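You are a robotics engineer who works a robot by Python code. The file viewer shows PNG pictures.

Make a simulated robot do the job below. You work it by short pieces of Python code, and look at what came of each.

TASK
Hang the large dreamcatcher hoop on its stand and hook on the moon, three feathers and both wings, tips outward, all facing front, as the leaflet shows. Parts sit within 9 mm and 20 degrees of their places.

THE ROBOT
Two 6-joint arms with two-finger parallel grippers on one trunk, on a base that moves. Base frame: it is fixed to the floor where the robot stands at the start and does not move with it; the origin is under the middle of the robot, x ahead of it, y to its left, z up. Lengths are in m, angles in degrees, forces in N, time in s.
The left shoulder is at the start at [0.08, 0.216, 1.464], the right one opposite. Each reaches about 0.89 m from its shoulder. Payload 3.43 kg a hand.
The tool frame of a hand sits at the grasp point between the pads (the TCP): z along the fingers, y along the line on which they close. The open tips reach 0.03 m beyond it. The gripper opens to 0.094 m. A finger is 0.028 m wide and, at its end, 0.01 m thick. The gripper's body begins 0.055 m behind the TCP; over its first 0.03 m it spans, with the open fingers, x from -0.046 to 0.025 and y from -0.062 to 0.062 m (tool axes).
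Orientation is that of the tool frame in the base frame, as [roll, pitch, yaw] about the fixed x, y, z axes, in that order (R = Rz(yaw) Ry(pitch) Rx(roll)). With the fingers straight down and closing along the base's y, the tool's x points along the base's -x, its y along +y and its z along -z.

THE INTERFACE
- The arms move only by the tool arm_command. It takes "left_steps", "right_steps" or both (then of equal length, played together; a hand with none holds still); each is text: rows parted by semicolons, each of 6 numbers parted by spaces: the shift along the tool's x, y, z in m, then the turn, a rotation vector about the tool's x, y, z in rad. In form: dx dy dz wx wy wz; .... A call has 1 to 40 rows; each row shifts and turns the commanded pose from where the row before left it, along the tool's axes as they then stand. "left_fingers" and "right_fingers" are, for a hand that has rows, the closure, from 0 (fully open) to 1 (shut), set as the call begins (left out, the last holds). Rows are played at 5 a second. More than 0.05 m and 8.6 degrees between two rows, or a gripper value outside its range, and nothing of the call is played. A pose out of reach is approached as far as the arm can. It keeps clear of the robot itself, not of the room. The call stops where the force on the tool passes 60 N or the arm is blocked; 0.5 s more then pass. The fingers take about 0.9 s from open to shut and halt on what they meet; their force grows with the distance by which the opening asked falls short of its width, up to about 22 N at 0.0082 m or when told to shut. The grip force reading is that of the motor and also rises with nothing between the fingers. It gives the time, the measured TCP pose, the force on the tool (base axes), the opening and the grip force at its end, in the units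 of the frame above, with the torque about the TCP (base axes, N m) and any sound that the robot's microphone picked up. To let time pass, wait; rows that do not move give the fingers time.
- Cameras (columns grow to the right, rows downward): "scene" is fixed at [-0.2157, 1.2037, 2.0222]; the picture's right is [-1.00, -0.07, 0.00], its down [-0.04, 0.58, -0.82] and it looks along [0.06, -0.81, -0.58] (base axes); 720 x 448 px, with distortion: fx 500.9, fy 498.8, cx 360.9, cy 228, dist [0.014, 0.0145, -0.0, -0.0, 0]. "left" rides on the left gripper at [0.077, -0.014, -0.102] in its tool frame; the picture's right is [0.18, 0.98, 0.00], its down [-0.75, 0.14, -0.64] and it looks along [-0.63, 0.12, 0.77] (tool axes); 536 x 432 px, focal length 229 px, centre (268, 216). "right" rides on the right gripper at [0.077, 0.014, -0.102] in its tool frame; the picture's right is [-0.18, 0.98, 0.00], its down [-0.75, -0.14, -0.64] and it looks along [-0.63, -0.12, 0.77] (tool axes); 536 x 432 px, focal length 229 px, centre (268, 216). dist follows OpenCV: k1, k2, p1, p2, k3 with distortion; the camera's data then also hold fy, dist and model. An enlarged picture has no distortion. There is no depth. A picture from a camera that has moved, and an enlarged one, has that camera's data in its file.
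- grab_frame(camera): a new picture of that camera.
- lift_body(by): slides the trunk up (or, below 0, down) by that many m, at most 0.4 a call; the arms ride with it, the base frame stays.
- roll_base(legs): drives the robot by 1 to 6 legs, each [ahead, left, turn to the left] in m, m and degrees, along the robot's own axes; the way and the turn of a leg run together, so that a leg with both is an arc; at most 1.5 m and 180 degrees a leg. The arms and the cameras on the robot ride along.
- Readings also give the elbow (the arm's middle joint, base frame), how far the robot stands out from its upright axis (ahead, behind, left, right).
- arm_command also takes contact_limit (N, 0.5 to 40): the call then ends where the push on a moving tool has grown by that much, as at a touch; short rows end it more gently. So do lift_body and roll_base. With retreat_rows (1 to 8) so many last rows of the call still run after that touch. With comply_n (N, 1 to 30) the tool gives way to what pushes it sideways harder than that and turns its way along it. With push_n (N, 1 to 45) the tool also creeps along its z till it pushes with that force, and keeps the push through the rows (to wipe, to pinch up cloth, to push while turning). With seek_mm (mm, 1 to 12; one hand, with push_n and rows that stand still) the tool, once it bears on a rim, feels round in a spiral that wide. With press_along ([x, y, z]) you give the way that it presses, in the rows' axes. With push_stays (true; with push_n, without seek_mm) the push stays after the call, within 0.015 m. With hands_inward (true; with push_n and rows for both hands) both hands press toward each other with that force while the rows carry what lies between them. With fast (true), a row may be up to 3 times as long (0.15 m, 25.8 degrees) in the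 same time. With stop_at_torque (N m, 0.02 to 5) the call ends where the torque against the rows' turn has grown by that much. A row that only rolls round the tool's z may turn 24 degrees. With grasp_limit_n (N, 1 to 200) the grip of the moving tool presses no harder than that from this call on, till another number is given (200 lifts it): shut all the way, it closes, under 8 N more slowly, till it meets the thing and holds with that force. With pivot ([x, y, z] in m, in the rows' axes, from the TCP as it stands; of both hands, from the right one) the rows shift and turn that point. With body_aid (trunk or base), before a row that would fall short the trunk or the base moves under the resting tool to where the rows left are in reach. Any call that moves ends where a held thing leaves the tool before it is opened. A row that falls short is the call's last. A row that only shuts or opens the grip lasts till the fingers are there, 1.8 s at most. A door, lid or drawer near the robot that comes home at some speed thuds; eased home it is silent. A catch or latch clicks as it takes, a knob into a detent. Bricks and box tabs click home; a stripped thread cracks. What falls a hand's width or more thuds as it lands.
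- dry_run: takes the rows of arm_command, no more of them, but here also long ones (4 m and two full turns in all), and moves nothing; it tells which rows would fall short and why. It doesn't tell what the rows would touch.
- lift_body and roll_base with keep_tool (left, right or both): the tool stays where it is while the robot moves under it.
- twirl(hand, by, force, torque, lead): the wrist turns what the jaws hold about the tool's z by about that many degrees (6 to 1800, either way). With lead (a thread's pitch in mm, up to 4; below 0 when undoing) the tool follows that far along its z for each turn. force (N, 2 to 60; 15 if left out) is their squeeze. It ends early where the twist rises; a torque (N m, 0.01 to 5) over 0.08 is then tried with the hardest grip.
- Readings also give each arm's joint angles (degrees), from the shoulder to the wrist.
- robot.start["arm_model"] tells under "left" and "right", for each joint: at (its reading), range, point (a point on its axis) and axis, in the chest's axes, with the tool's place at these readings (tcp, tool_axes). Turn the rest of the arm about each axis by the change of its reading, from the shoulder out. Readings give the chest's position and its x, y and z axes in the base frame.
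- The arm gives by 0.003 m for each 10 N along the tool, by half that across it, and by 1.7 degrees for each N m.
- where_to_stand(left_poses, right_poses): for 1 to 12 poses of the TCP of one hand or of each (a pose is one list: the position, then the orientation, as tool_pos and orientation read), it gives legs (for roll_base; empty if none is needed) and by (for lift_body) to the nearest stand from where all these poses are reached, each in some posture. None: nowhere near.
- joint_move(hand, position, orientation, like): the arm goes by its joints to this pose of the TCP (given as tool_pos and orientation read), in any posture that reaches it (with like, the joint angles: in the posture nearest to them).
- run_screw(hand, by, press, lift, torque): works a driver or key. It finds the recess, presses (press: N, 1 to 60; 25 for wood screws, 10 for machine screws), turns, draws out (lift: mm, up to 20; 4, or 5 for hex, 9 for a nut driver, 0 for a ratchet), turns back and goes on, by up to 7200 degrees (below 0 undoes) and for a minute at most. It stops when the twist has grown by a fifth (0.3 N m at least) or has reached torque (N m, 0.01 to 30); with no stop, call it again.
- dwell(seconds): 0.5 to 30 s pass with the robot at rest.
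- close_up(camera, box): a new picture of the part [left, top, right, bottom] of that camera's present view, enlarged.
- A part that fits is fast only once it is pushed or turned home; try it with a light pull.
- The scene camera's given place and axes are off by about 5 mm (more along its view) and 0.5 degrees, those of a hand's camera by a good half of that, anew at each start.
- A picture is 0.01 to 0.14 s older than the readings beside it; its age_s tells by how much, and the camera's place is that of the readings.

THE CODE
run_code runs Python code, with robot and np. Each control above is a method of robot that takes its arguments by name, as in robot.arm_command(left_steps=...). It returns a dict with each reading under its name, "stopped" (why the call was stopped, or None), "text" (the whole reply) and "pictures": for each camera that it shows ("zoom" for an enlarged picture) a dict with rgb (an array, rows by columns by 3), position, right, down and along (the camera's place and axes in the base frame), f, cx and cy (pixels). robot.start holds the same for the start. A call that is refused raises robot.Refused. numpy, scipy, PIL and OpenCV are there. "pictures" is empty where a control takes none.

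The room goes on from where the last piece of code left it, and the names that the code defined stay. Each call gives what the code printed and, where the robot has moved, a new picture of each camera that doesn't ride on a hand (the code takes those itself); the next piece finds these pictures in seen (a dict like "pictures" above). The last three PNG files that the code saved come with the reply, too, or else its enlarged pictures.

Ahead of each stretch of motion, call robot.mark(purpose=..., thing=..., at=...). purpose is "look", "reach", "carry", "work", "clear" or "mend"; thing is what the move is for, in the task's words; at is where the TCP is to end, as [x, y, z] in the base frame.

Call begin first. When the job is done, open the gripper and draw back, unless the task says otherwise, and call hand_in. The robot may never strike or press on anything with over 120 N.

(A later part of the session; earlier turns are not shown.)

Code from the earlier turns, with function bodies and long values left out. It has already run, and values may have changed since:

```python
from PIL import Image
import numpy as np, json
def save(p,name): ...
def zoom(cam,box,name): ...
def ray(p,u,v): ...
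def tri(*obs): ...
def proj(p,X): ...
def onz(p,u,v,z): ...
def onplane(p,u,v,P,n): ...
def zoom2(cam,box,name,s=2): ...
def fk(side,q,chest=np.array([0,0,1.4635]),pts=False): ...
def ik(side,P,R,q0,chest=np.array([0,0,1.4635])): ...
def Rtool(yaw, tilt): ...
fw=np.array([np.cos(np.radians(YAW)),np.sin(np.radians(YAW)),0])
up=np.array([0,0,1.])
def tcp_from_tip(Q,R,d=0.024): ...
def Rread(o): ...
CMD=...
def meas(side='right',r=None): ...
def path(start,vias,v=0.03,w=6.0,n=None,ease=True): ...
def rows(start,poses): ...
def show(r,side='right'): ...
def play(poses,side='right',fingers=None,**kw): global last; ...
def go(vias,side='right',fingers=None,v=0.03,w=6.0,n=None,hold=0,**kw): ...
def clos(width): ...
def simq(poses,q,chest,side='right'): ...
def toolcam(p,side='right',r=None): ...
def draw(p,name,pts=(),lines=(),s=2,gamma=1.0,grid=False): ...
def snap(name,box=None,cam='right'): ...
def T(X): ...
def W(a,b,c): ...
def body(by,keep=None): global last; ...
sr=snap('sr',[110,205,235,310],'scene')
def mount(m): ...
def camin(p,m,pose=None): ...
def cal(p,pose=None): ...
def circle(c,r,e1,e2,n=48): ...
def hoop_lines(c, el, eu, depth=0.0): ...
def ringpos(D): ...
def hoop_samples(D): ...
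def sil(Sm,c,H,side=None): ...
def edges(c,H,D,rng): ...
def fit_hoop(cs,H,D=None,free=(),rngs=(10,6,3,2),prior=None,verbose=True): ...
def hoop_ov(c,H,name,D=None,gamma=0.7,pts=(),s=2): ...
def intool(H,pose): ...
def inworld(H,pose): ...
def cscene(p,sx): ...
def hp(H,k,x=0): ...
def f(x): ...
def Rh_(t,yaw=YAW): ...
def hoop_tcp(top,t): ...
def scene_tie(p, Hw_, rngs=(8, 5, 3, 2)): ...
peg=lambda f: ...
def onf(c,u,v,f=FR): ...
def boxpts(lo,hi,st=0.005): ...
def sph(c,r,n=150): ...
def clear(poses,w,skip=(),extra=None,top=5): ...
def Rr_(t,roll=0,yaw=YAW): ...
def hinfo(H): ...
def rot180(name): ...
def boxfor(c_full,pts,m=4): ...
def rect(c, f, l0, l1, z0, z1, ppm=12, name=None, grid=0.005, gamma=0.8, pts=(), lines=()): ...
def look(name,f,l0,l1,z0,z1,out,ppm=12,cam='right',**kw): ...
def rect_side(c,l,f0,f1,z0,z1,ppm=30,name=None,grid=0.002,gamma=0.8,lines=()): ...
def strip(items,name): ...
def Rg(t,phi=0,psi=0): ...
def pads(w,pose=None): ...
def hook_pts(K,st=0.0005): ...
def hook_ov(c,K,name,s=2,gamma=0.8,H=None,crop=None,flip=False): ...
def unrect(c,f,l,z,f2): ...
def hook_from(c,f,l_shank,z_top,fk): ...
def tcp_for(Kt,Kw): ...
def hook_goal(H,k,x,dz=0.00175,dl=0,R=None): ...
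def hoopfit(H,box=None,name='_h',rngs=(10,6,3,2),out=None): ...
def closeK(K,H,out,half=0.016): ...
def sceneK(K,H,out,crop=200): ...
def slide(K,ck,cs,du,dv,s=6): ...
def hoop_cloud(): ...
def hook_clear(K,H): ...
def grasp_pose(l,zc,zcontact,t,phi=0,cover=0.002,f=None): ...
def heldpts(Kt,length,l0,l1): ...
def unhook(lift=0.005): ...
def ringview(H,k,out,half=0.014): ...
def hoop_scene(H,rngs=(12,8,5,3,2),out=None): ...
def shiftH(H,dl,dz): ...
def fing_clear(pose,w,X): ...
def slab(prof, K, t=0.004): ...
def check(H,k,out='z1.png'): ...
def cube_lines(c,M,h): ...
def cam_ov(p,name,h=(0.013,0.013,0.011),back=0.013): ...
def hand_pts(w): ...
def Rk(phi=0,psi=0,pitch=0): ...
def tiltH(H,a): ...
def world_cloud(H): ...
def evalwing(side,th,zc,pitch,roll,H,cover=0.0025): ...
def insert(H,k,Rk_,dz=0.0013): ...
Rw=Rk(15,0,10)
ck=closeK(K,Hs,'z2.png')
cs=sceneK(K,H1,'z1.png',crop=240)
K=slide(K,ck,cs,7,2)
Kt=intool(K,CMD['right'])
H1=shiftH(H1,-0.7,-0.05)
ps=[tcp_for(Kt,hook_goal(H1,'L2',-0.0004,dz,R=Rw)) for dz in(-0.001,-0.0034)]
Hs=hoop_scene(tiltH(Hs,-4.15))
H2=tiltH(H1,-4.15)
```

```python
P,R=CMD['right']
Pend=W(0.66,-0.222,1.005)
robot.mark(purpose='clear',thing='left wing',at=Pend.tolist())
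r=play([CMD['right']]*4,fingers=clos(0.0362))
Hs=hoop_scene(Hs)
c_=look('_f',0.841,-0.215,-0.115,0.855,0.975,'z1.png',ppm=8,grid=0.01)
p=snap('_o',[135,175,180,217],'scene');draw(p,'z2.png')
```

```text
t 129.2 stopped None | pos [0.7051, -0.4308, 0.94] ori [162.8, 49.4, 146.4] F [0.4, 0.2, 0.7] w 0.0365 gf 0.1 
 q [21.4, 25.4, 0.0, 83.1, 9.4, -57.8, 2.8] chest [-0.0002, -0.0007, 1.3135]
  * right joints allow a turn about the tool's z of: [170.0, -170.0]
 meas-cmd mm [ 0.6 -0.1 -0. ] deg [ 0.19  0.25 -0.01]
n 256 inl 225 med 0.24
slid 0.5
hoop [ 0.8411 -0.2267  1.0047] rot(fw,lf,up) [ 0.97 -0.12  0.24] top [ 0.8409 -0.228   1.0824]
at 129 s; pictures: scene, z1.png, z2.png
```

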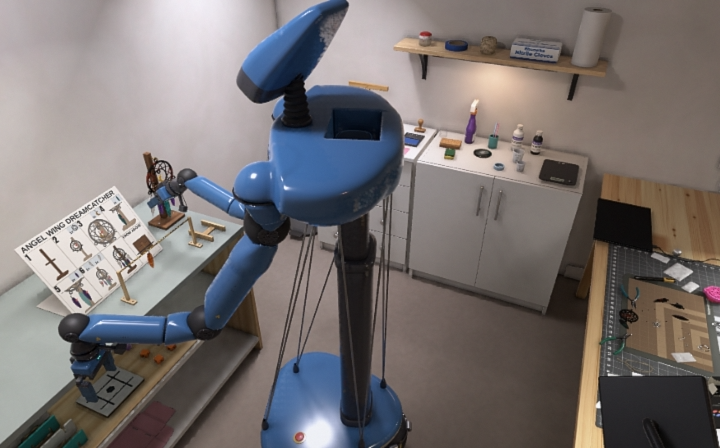

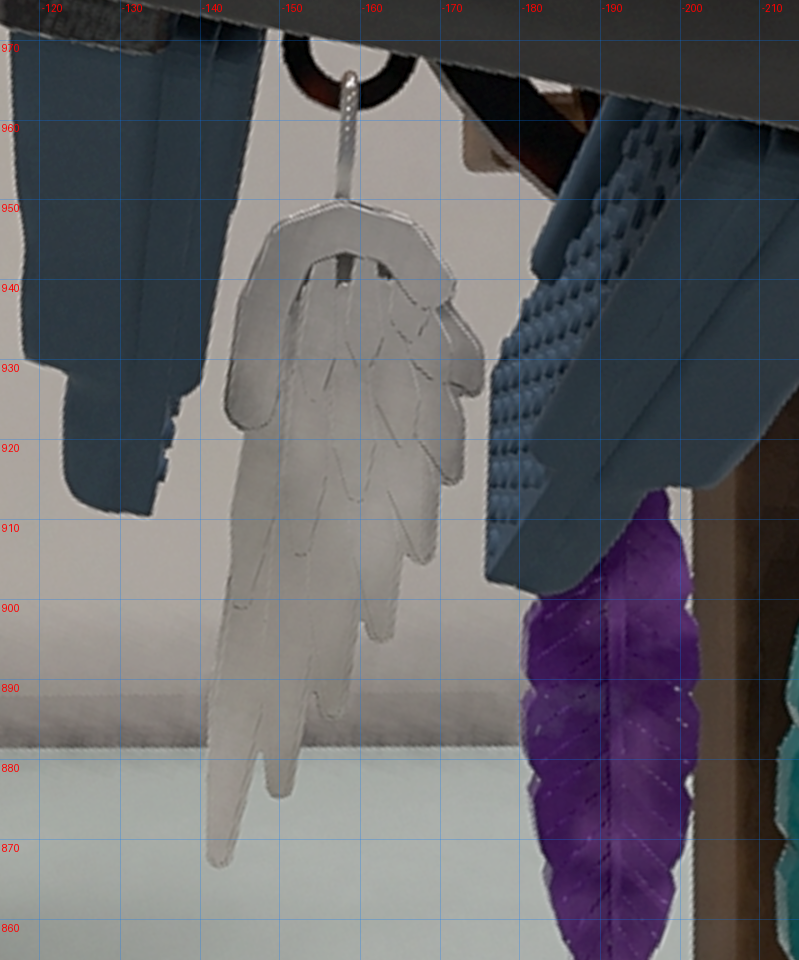

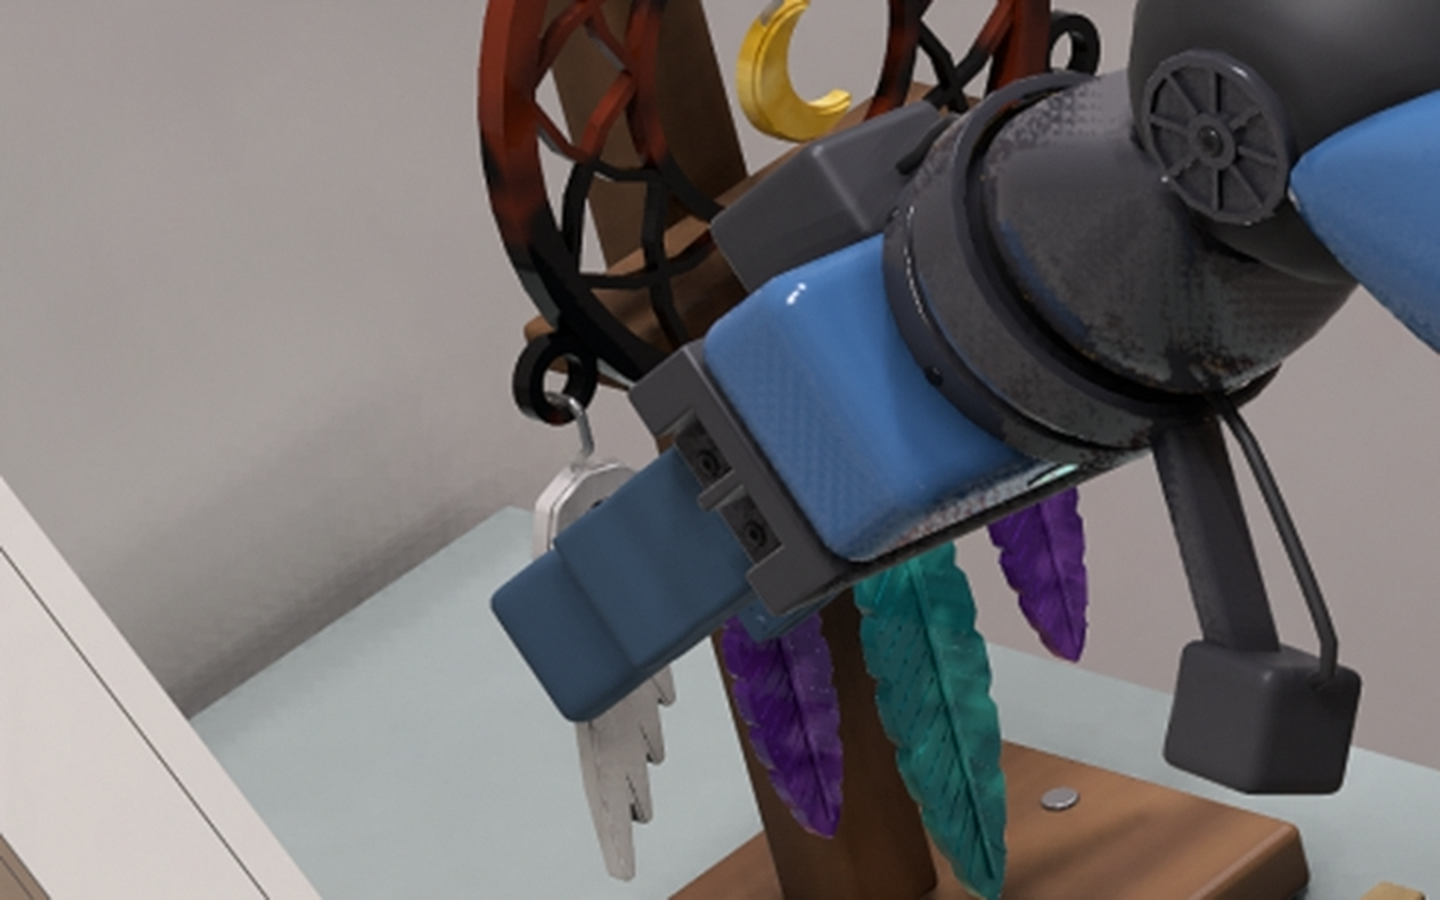

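```python
a=(P-0.028*fw+0.010*up,R)
ps1=path(CMD['right'],[(P-0.010*fw+0.002*up,R),a],v=0.010)
endp=(W(0.665,-0.235,1.015),Rg(24))
ps2=path(a,[(W(0.725,-0.19,0.985),Rg(33,6)),endp],v=0.022,w=4)
clear(ps1,0.0365,skip=('hoop','tealH','bar','stpost'),top=2);clear(ps2,0.094,top=4)
robot.mark(purpose='clear',thing='left wing',at=endp[0].tolist())
r=play(ps1)
r=play(ps2+[ps2[-1]]*2,fingers=0.0)
Hs=hoop_scene(Hs)
c_=look('_f',0.841,-0.335,-0.12,0.79,1.11,'z1.png',ppm=3.4,grid=0.02)
p=snap('_o',[128,148,200,228],'scene');draw(p,'z2.png')
```

```text
clear: [(('cam', 'postR'), np.float64(15.4), 0), (('cam', 'rail'), np.float64(23.0), 0)]
clear: [(('cam', 'postR'), np.float64(26.2), 0), (('fing', 'hoop'), np.float64(27.0), 0), (('fing', 'tealH'), np.float64(27.0), 0), (('fing', 'leaflet'), np.float64(31.4), 0)]
t 130.4 stopped None | pos [0.679, -0.4197, 0.9512] ori [162.8, 49.4, 146.4] F [-0.4, -1.2, 0.1] w 0.0365 gf 0.0 
 q [21.4, 21.4, 0.0, 91.4, 8.9, -61.9, 3.6] chest [-0.0003, -0.0007, 1.3135]
  * right joints allow a turn about the tool's z of: [160.0, -170.0]
 meas-cmd mm [0.8 1.3 1.2] deg [ 0.19  0.25 -0.01]
t 132.9 stopped None | pos [0.5447, -0.4498, 1.0154] ori [-179.5, 65.9, 160.1] F [0.1, 0.0, 0.5] w 0.0936 gf 0.0 
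 q [30.3, 2.0, 0.0, 121.9, 10.5, -58.6, -9.8] chest [-0.0003, -0.0007, 1.3135]
  * right joints allow a turn about the tool's z of: [180.0, -160.0]
 meas-cmd mm [2.5 1.3 0.4] deg [-0.16  0.16 -0.06]
n 359 inl 323 med 0.24
slid 1.4
hoop [ 0.8412 -0.2279  1.0048] rot(fw,lf,up) [ 0.05 -0.15  0.23] top [ 0.841  -0.228   1.0825]
at 133 s; pictures: scene, z1.png, z2.png
```

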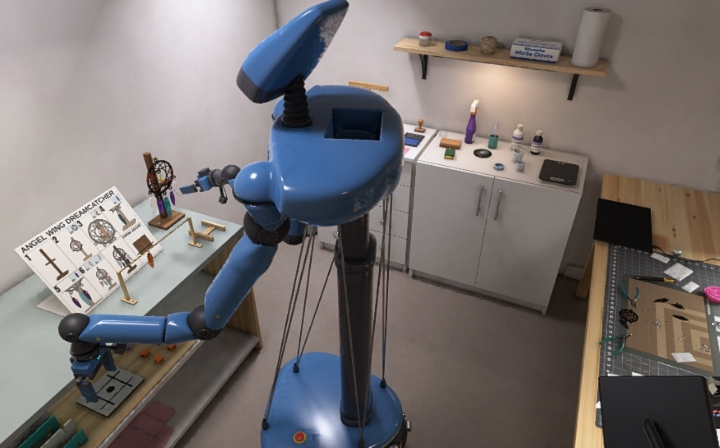

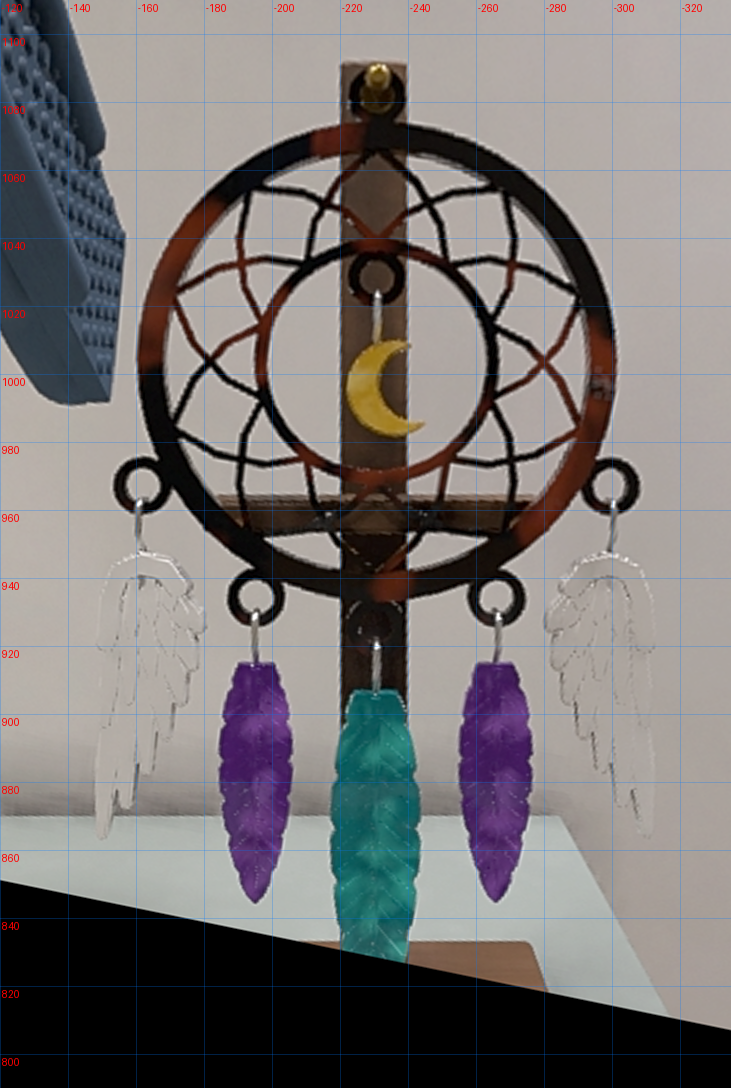

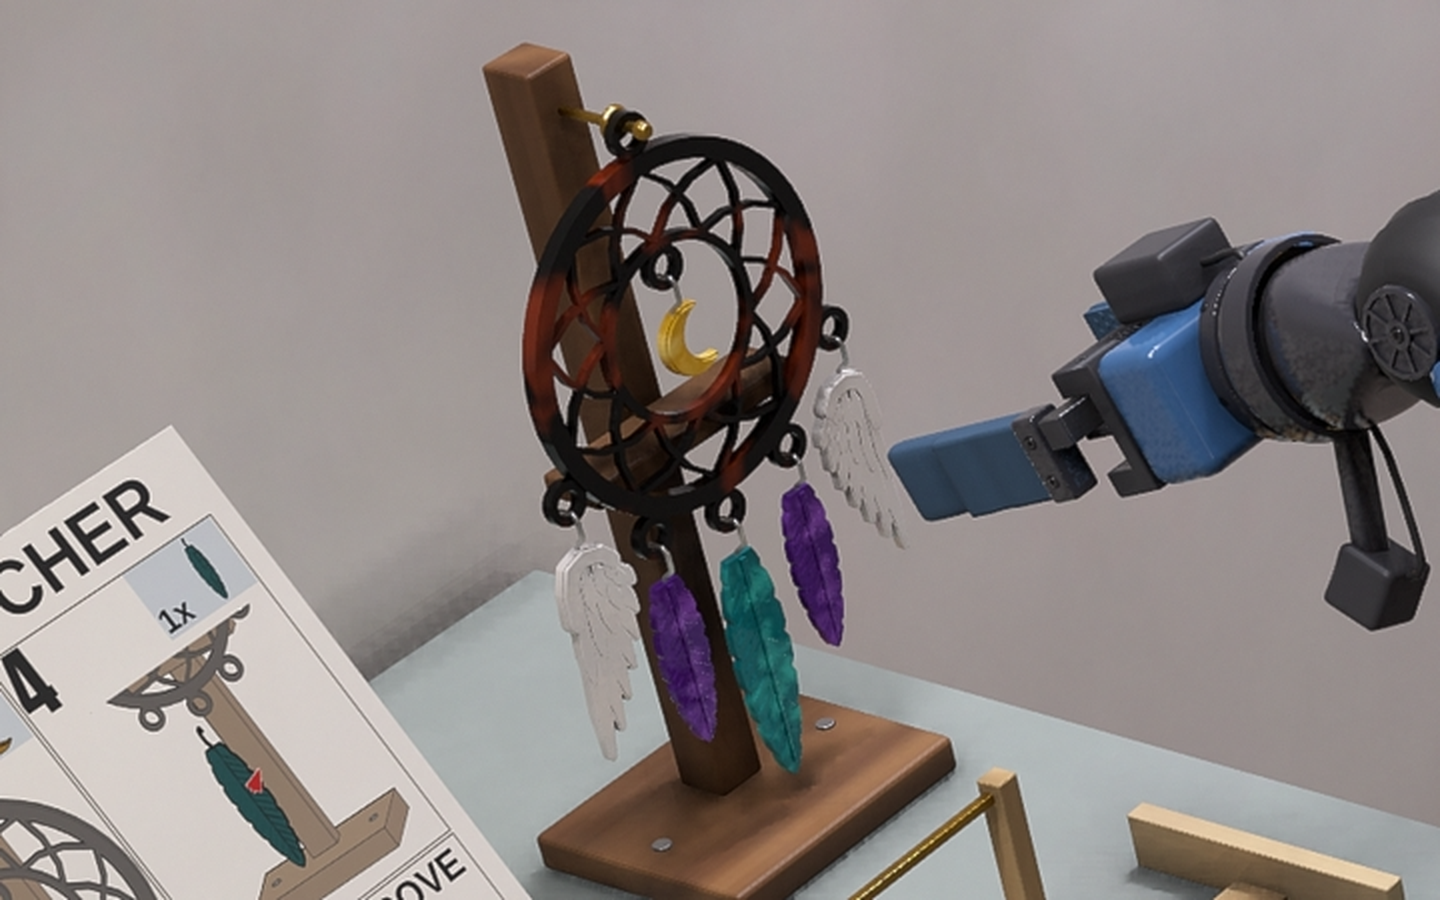

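```python
p=snap('_s',[136,160,186,212],'scene');c=scene_tie(p,Hs);ims=[]
for k in('in','L2','L1','C','R1','R2'):
    hook_ov(c,hook_goal(Hs,k,0,-0.004),'/tmp/t/%s.bmp'%k,s=4,crop=130);ims.append('/tmp/t/%s.bmp'%k)
strip(ims,'z1.png')
p=snap('sr2',[110,205,235,310],'scene');draw(p,'z2.png')
d=np.abs(p['rgb'].astype(int)-sr['rgb'].astype(int)).max(2);Image.fromarray(np.clip(d*3,0,255).astype(np.uint8)).save('z3.png')
```

```text
tie [-0.01 -0.01  0.01] 329 305
at 133 s; pictures: z1.png, z2.png, z3.png
```

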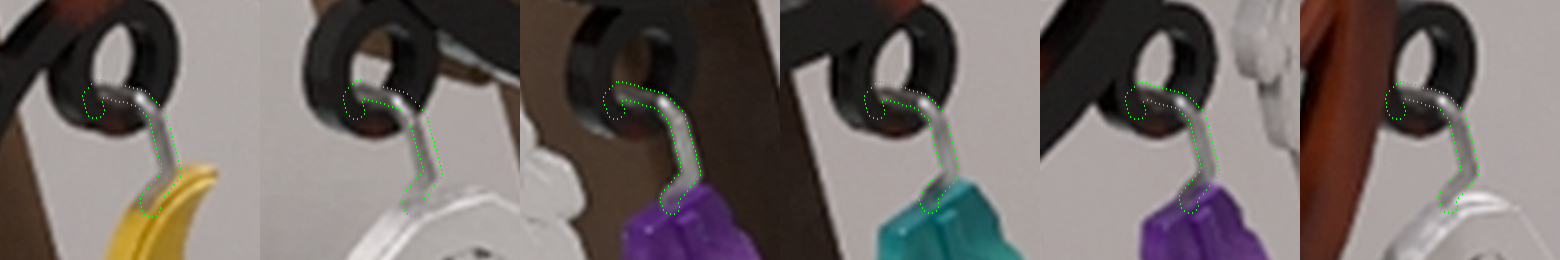

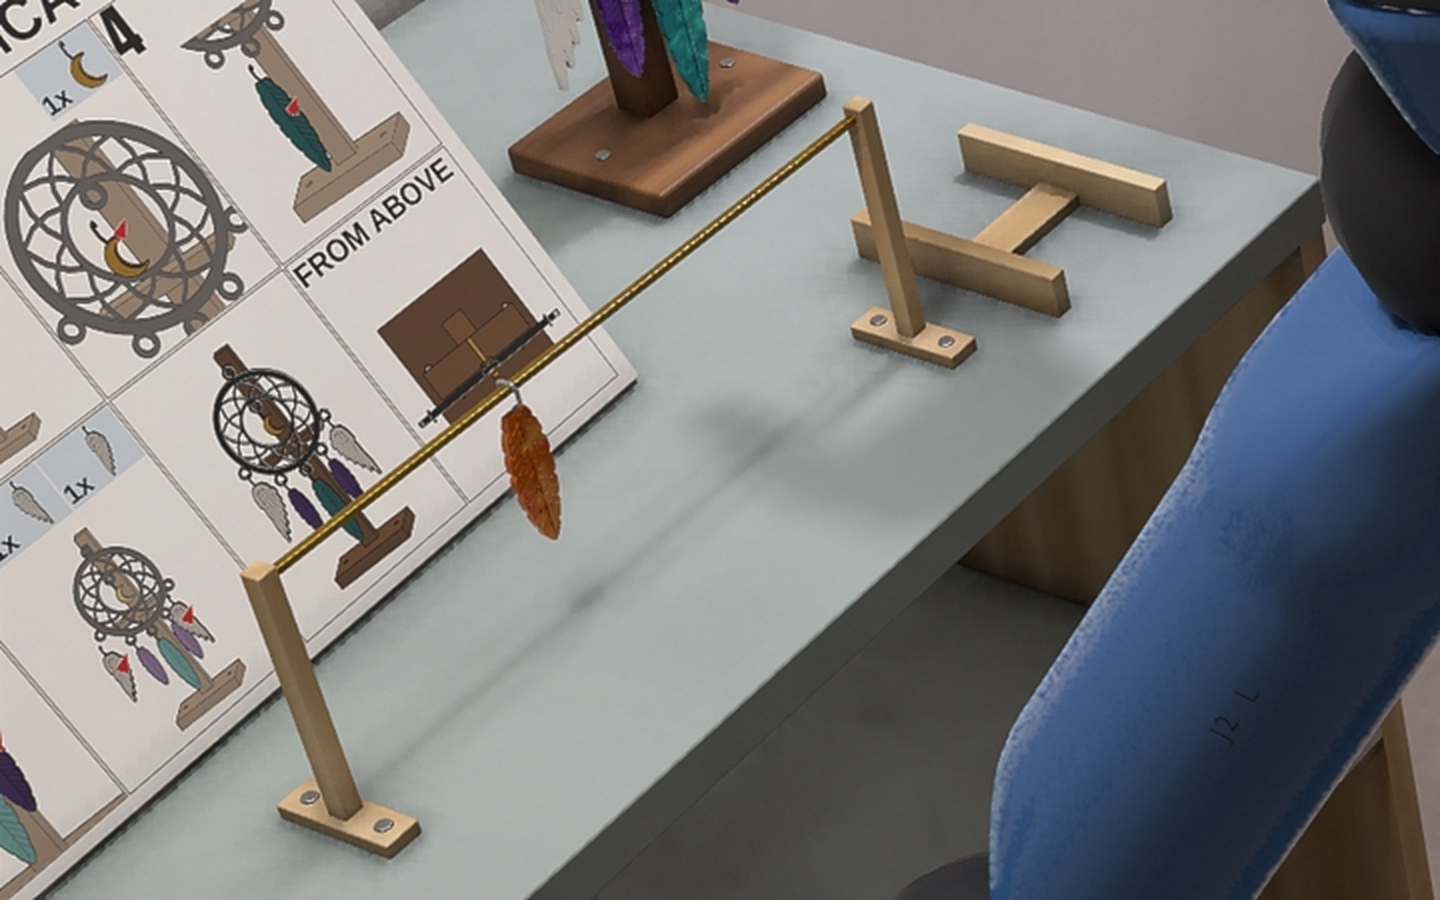

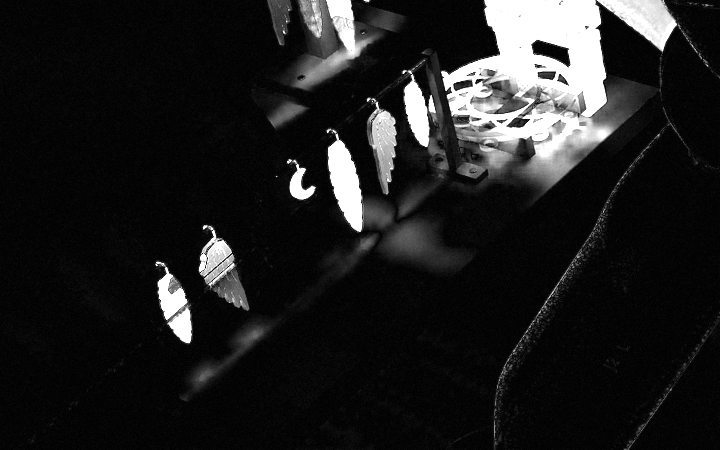

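Request:
hand_in()

```text
Handed in.
```

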